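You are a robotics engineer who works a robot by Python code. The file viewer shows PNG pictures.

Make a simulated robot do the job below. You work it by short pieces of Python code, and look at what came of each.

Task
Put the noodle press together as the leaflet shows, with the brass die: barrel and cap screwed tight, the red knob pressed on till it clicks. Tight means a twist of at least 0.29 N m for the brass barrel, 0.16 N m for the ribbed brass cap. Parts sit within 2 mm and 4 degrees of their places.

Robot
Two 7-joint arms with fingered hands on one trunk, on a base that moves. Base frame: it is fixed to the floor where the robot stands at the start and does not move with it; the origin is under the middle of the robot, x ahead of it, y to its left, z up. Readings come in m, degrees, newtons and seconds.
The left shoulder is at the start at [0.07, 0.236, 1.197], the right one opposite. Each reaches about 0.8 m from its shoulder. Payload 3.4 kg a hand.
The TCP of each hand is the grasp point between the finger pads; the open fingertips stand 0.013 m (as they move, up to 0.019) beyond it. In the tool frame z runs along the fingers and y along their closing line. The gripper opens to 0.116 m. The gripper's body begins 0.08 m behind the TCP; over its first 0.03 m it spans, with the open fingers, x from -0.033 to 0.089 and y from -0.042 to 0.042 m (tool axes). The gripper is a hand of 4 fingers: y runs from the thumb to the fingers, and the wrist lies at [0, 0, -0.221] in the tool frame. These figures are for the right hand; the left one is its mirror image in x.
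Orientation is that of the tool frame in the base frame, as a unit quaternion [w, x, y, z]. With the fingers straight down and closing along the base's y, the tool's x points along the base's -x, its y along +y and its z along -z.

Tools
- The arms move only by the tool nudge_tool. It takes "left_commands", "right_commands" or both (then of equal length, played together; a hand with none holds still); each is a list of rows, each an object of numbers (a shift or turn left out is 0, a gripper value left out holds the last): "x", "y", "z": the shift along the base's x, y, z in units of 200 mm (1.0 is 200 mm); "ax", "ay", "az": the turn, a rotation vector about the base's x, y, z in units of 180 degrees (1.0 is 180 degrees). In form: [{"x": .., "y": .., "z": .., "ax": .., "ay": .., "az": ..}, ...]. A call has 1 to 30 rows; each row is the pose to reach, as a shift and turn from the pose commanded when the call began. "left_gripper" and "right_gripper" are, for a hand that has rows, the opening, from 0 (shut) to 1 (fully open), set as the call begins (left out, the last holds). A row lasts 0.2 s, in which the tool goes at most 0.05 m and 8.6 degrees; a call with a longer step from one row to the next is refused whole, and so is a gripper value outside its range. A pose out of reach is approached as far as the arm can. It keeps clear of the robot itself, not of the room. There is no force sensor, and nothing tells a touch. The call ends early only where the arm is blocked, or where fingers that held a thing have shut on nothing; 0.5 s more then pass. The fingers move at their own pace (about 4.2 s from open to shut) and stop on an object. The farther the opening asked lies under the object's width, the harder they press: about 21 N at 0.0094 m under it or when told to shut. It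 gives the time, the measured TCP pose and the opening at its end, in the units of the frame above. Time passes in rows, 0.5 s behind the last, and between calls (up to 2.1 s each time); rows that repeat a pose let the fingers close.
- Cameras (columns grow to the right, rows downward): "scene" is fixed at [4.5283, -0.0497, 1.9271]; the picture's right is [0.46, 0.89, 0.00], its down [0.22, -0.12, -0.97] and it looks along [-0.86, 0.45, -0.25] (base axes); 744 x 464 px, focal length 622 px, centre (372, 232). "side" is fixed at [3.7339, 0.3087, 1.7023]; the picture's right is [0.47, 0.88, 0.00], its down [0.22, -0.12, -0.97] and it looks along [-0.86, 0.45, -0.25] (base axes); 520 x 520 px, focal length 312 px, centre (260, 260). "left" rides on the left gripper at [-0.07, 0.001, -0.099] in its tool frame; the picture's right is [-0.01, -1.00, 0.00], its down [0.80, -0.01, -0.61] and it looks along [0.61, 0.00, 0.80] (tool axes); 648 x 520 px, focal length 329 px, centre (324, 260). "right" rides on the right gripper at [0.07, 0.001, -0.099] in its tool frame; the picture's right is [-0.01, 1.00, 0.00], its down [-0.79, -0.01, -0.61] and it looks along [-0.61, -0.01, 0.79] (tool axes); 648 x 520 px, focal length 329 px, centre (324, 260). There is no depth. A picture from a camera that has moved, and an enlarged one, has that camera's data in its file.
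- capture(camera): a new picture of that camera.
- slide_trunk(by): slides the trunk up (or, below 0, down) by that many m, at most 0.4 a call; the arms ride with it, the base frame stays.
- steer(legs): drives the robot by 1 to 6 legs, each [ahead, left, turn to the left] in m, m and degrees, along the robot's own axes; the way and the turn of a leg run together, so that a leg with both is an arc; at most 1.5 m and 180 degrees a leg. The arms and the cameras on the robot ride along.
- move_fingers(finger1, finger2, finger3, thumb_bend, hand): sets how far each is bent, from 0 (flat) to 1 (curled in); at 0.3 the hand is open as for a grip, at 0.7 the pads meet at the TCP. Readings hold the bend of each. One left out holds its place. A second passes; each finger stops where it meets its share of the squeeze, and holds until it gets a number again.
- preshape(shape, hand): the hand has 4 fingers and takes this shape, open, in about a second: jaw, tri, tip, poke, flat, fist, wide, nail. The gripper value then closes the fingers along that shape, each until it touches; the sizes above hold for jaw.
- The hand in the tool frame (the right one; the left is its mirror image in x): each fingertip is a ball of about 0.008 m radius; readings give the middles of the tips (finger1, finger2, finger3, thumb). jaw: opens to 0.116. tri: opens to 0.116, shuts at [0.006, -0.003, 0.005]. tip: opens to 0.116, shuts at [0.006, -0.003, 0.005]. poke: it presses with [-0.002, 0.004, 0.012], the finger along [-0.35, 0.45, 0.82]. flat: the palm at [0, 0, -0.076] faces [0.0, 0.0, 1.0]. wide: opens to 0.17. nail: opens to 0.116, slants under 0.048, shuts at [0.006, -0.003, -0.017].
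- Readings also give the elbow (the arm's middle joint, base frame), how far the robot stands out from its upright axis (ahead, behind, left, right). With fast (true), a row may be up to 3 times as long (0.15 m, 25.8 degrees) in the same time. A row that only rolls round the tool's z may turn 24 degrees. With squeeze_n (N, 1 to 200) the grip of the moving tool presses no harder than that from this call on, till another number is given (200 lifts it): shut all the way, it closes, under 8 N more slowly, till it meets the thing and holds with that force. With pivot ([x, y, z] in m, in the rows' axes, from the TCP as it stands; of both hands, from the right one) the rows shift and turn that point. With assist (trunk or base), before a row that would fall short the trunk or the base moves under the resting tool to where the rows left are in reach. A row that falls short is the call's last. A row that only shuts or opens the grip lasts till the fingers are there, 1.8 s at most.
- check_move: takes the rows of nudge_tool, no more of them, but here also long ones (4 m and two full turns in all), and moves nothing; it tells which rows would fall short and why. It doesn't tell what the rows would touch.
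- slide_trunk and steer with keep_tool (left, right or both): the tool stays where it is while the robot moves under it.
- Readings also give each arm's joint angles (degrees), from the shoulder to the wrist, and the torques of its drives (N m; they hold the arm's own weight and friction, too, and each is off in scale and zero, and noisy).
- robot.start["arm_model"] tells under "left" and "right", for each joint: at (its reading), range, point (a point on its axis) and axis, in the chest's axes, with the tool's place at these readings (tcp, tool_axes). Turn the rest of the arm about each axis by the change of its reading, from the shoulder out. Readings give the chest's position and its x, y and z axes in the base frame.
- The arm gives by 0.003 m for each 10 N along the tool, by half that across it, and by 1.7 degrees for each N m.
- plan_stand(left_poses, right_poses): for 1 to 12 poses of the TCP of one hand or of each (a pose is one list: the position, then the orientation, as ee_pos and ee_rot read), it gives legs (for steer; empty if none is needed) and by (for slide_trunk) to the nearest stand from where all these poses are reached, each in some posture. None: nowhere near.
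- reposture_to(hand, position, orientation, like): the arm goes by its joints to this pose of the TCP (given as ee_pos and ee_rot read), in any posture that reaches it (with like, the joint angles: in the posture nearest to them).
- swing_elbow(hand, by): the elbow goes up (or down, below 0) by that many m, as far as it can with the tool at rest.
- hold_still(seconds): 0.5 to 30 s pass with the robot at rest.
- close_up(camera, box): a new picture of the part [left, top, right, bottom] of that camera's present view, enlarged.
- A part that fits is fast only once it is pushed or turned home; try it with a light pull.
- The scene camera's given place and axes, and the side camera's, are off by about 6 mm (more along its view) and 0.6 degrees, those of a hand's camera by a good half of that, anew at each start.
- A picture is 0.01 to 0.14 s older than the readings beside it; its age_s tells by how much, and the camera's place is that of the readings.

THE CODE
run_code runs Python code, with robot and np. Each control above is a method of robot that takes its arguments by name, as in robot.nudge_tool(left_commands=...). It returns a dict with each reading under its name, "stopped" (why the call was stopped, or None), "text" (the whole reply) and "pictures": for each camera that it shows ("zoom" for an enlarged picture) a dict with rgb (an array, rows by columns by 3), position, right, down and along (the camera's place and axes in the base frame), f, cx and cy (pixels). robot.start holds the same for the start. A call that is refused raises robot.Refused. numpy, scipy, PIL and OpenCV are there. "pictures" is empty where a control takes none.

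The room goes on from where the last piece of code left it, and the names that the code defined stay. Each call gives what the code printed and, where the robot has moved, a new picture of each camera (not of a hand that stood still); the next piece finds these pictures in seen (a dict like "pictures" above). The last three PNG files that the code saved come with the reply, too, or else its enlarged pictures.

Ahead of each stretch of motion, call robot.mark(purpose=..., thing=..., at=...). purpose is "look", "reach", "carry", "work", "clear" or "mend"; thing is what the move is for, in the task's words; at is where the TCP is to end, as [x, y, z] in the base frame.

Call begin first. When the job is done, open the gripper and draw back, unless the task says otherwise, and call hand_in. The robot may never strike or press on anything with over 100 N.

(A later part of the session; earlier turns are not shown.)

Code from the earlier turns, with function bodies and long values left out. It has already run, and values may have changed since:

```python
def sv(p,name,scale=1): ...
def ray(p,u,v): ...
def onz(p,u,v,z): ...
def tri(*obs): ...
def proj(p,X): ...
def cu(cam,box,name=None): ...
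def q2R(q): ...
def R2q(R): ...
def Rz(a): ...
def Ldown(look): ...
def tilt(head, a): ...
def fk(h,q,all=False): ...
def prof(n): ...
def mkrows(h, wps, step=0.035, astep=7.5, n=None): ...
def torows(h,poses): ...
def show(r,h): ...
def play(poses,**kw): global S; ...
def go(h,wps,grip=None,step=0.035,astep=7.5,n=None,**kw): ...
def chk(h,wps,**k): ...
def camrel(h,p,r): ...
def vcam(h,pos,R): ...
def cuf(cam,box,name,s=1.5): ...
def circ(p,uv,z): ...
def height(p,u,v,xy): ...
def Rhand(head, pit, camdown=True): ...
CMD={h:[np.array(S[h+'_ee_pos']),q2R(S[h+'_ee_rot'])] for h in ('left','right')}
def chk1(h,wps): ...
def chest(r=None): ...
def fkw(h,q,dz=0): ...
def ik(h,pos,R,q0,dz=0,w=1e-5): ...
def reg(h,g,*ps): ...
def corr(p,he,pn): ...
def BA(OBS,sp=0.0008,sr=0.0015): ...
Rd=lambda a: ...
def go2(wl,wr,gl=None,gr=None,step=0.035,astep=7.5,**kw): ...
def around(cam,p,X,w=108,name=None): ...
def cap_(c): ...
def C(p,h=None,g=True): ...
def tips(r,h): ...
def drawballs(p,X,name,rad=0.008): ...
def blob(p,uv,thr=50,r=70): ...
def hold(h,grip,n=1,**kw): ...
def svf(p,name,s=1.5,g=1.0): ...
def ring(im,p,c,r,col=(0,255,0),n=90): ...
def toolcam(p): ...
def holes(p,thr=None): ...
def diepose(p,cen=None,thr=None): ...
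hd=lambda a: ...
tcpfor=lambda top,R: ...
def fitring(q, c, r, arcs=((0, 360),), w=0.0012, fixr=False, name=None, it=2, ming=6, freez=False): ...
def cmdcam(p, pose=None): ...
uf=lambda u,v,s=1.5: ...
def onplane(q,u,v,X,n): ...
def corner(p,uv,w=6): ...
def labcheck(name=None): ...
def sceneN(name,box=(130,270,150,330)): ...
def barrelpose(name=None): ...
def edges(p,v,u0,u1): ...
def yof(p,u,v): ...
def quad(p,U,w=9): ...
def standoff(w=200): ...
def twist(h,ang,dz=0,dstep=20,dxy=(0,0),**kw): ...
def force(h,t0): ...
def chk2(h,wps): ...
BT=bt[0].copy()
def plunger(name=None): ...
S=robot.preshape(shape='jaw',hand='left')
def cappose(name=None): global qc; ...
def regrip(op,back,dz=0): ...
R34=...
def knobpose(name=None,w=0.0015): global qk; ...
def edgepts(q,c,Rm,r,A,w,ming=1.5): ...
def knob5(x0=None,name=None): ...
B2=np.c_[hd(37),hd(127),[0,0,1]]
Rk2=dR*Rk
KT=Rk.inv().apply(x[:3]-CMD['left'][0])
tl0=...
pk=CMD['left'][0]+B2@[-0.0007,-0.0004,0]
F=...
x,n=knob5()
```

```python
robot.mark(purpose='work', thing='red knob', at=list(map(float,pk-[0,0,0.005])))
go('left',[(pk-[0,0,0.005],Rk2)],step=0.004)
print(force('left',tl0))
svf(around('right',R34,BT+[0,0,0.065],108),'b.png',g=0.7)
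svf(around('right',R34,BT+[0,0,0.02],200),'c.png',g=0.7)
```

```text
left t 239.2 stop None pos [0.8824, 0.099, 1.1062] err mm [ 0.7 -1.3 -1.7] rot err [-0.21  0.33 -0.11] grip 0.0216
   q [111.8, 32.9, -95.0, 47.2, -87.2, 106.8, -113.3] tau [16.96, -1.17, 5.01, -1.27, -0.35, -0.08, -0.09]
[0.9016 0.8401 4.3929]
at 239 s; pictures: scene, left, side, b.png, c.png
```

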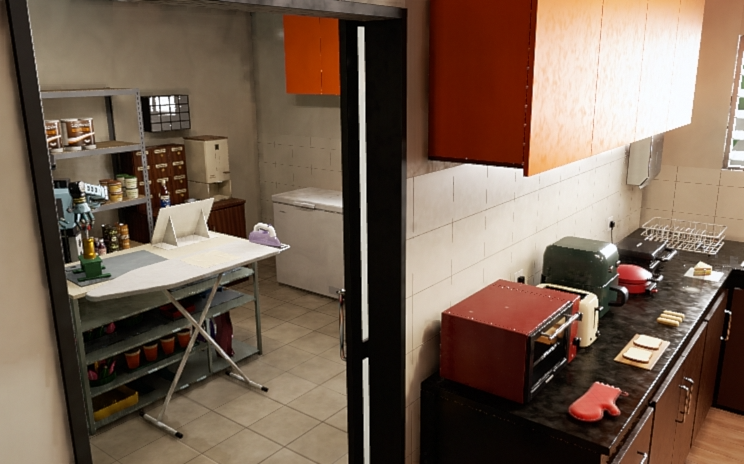

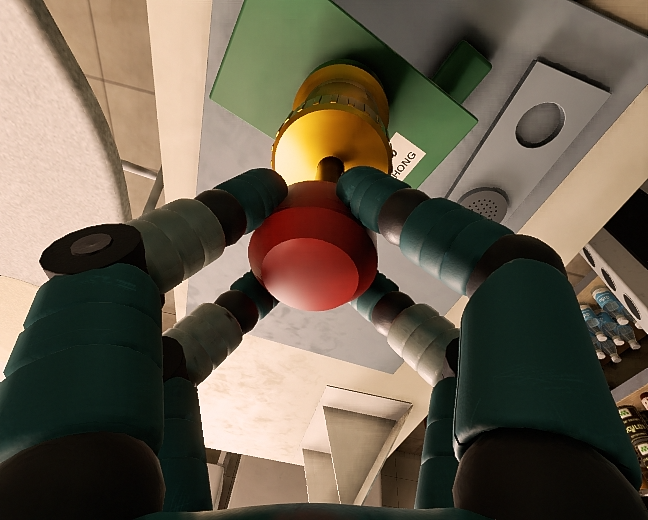

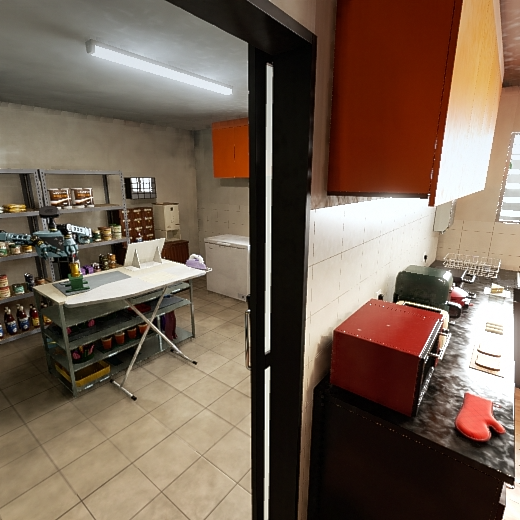

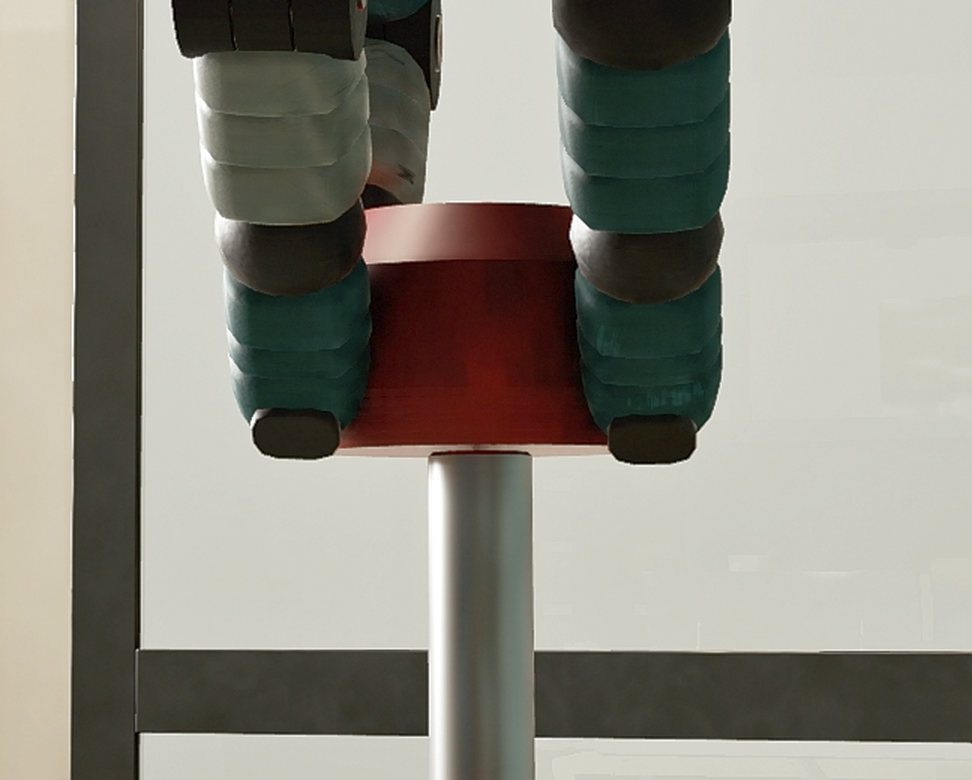

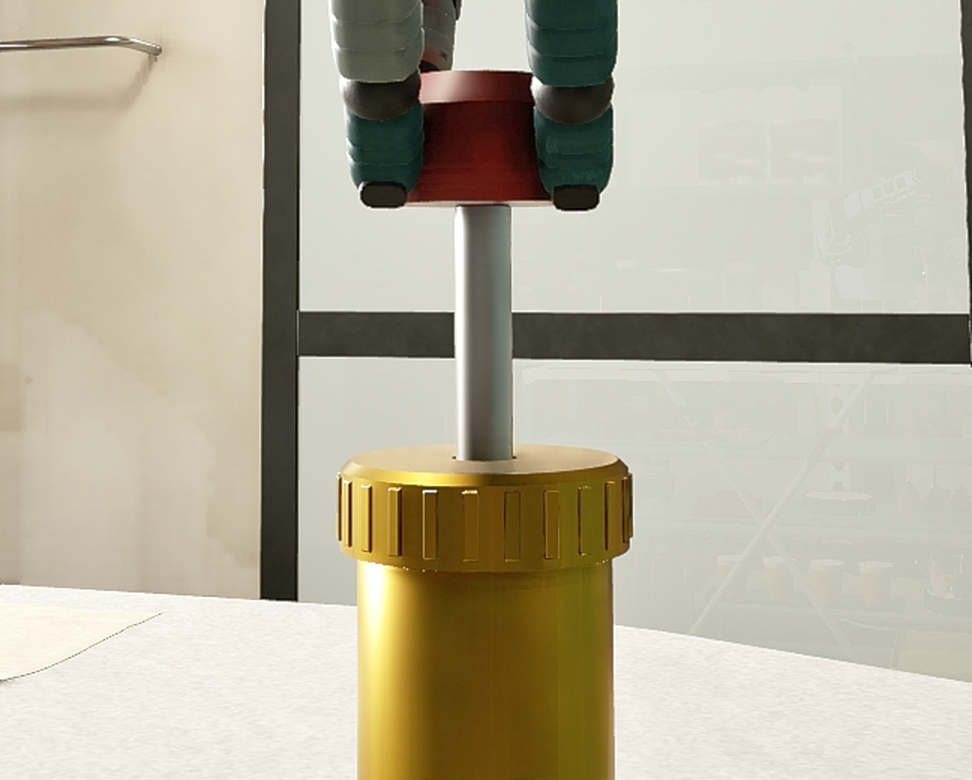

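```python
import os,glob
print(sorted(glob.glob('*.png')))
svf(around('right',R34,BT+[0,0,0.059],40),'b.png',g=0.6)
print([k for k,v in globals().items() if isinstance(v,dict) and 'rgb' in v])
```

```text
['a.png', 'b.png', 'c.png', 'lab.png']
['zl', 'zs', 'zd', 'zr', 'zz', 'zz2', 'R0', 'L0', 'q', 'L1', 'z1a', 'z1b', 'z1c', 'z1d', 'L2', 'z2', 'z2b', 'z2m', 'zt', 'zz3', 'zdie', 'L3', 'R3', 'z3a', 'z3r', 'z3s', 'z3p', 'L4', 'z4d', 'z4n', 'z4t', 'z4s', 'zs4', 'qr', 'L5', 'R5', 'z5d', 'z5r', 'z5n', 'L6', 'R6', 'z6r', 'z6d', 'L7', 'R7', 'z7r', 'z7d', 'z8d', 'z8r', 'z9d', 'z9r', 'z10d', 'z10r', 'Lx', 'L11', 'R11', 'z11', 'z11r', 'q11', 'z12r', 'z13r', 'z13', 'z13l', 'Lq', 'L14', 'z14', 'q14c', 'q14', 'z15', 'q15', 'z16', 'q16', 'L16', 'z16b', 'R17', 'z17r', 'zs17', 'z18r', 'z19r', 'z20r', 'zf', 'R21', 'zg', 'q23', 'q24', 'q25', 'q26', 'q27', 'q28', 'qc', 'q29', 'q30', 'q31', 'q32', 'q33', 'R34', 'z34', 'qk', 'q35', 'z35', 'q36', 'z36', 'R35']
at 239 s; pictures: b.png
```

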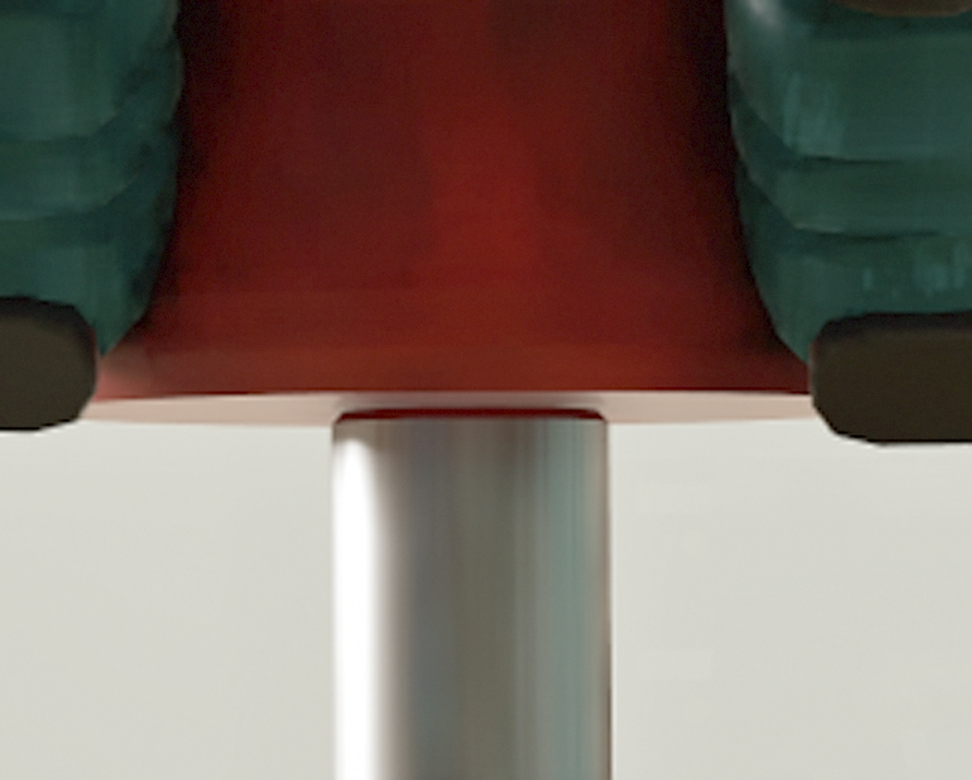

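```python
robot.mark(purpose='carry', thing='red knob', at=list(map(float,pk-[0,0,0.0155])))
go('left',[(pk-[0,0,0.0155],Rk2)],step=0.004)
print(force('left',tl0))
svf(around('right',R34,BT+[0,0,0.065],108),'b.png',g=0.7)
print(pk)
print(chk2('left',[(np.array([0.879,0.101,1.137]),Rk2),(np.array([0.83,0.14,1.14]),Rk2),(np.array([0.75,0.25,1.13]),Rk2)]))
```

```text
left t 240.3 stop None pos [0.882, 0.099, 1.0995] err mm [ 0.3 -1.3  2.1] rot err [-0.16  0.17  0.04] grip 0.0216
   q [111.0, 33.5, -95.1, 48.3, -87.3, 105.9, -112.8] tau [11.96, -1.26, 3.51, -0.81, 0.06, -0.2, -0.06]
[ 0.9759 -0.3347 -4.8159]
[0.8817 0.1003 1.1129]
every row is in reach
True
at 240 s; pictures: scene, left, side, b.png
```

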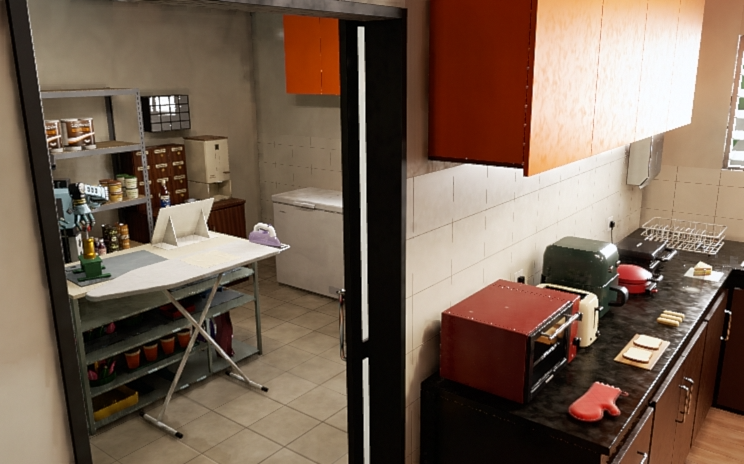

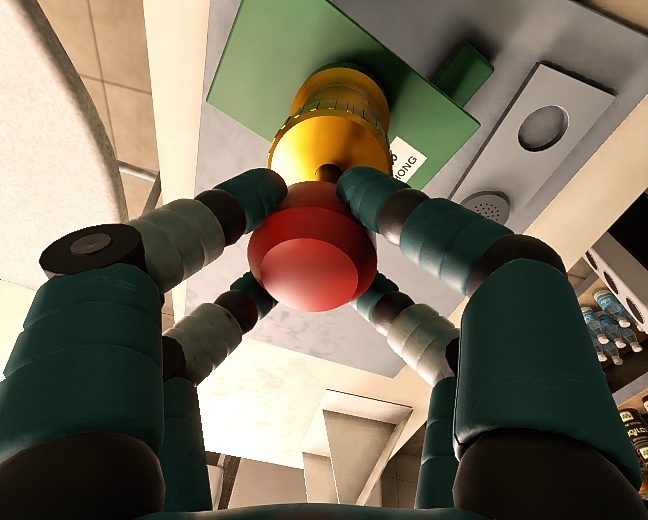

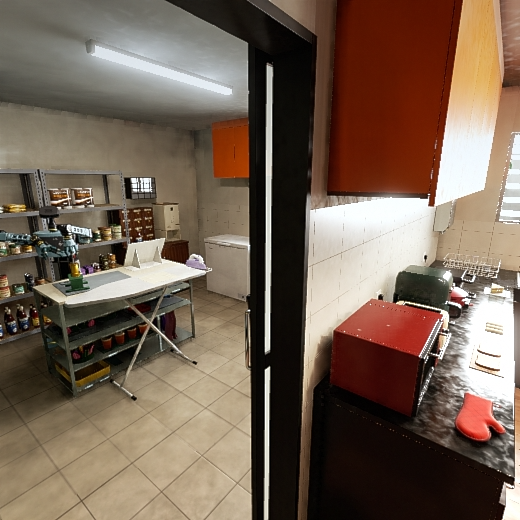

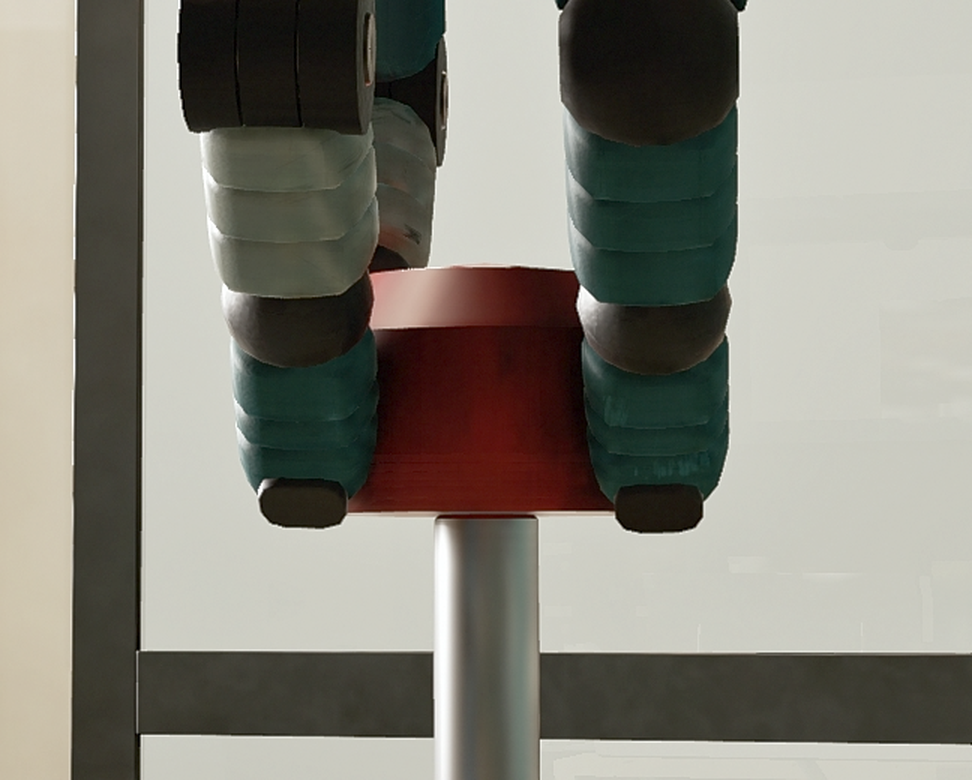

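```python
robot.mark(purpose='clear', thing='red knob', at=[0.76,0.25,1.135])
hold('left',0.056/0.116)
print(S['left_grip_width'])
W=[(np.array([0.880,0.101,1.128]),Rk2),(np.array([0.862,0.124,1.14]),Rk2),(np.array([0.76,0.25,1.135]),Rk2)]
if S['left_grip_width']>0.045 and chk2('left',W):
    go('left',W,grip=1.0,step=0.025)
svf(around('right',R34,BT+[0,0,0.03],220),'b.png',g=0.7)
svf(cap_('right'),'c.png',g=0.8)
```

```text
left t 241.5 stop None pos [0.8837, 0.1008, 1.0969] err mm [ 2.   0.5 -0.5] rot err [-0.05  0.12 -0.01] grip 0.056
   q [110.8, 33.8, -95.1, 49.0, -87.4, 105.6, -112.4] tau [14.12, -1.2, 4.37, -1.13, -0.05, -0.08, -0.08]
0.056
every row is in reach
left t 244.4 stop None pos [0.7601, 0.2505, 1.1328] err mm [ 0.1  0.5 -2.2] rot err [-0.05  0.12 -0.01] grip 0.116
   q [132.2, 70.8, -104.4, 89.0, -83.1, 115.4, -109.7] tau [8.67, -5.38, 5.4, -1.31, 0.03, 0.03, -0.1]
at 244 s; pictures: scene, left, side, b.png, c.png
```

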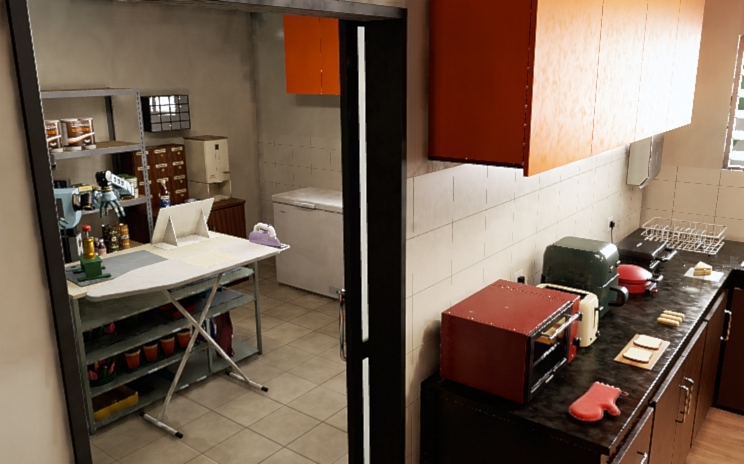

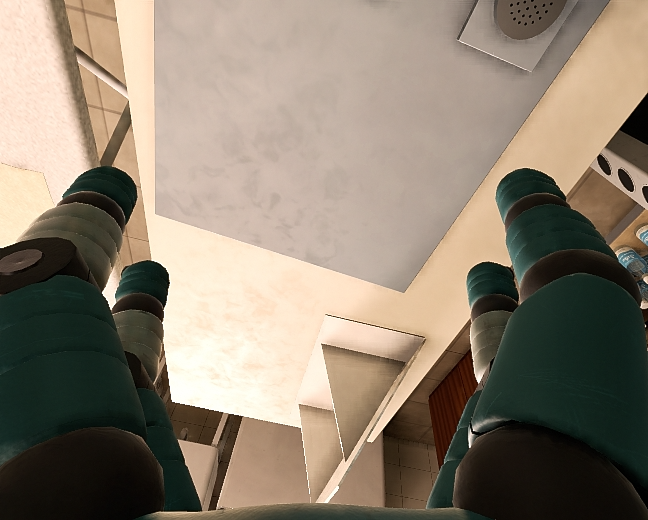

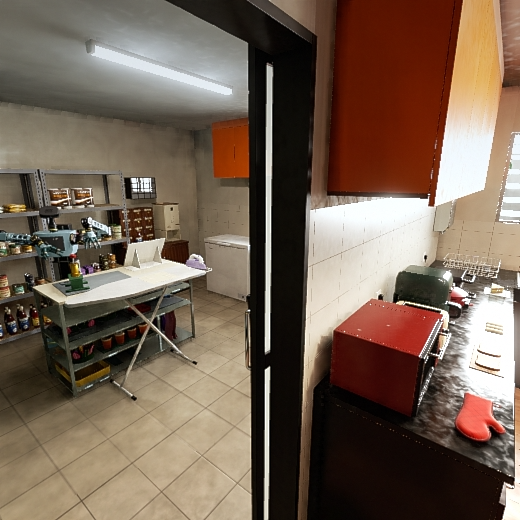

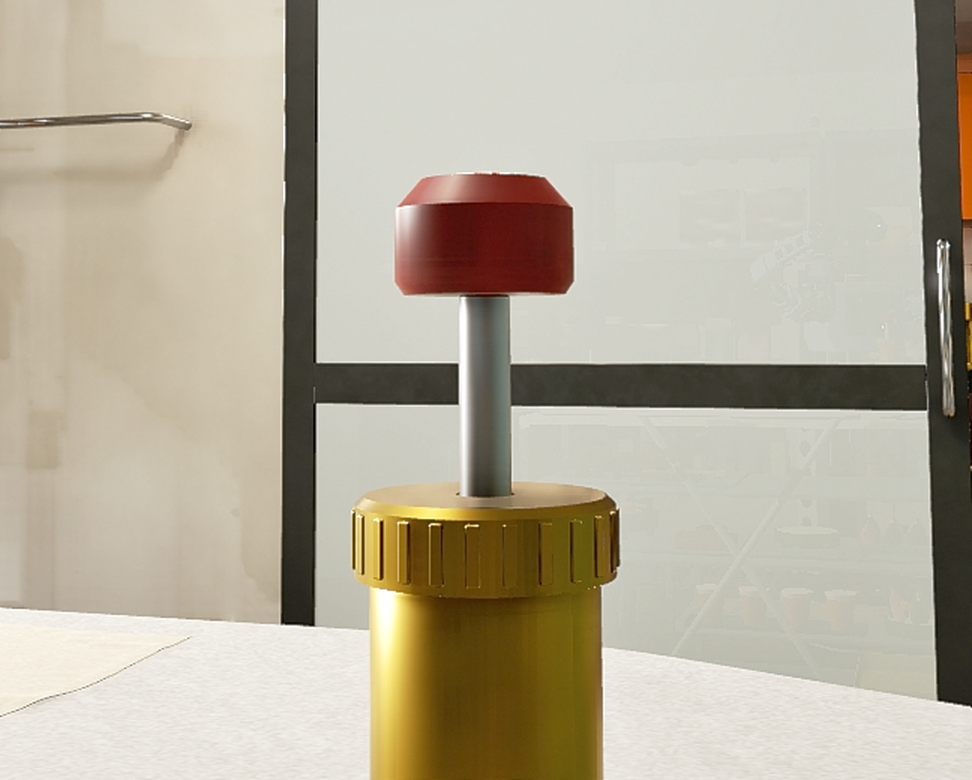

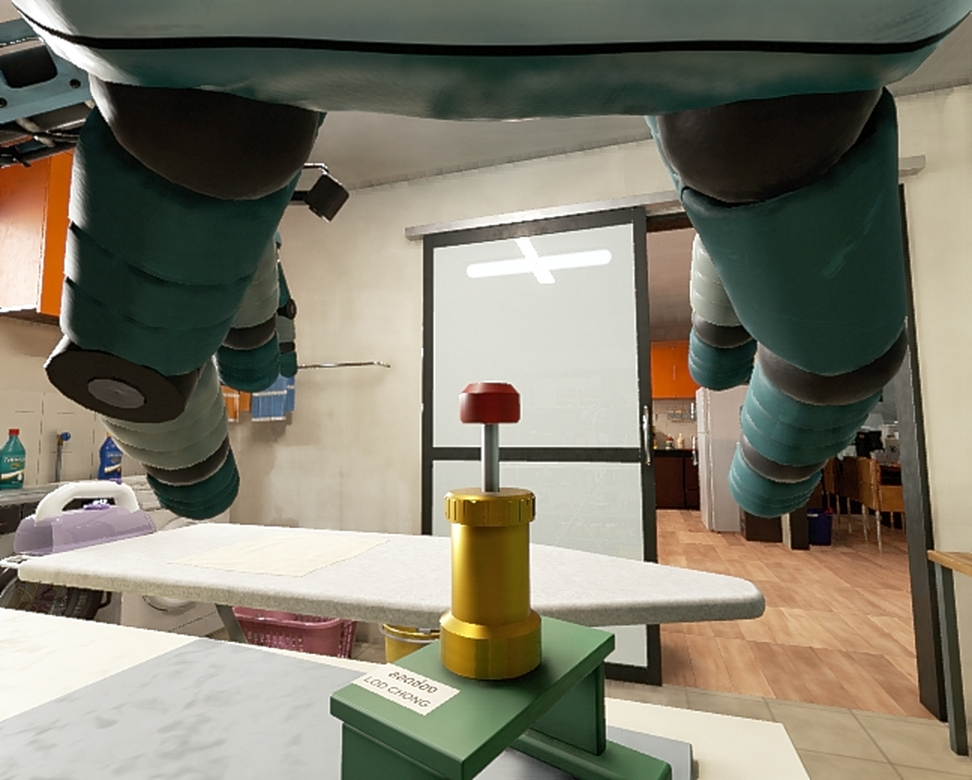

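Request:
hand_in()

```text
Handed in.
```

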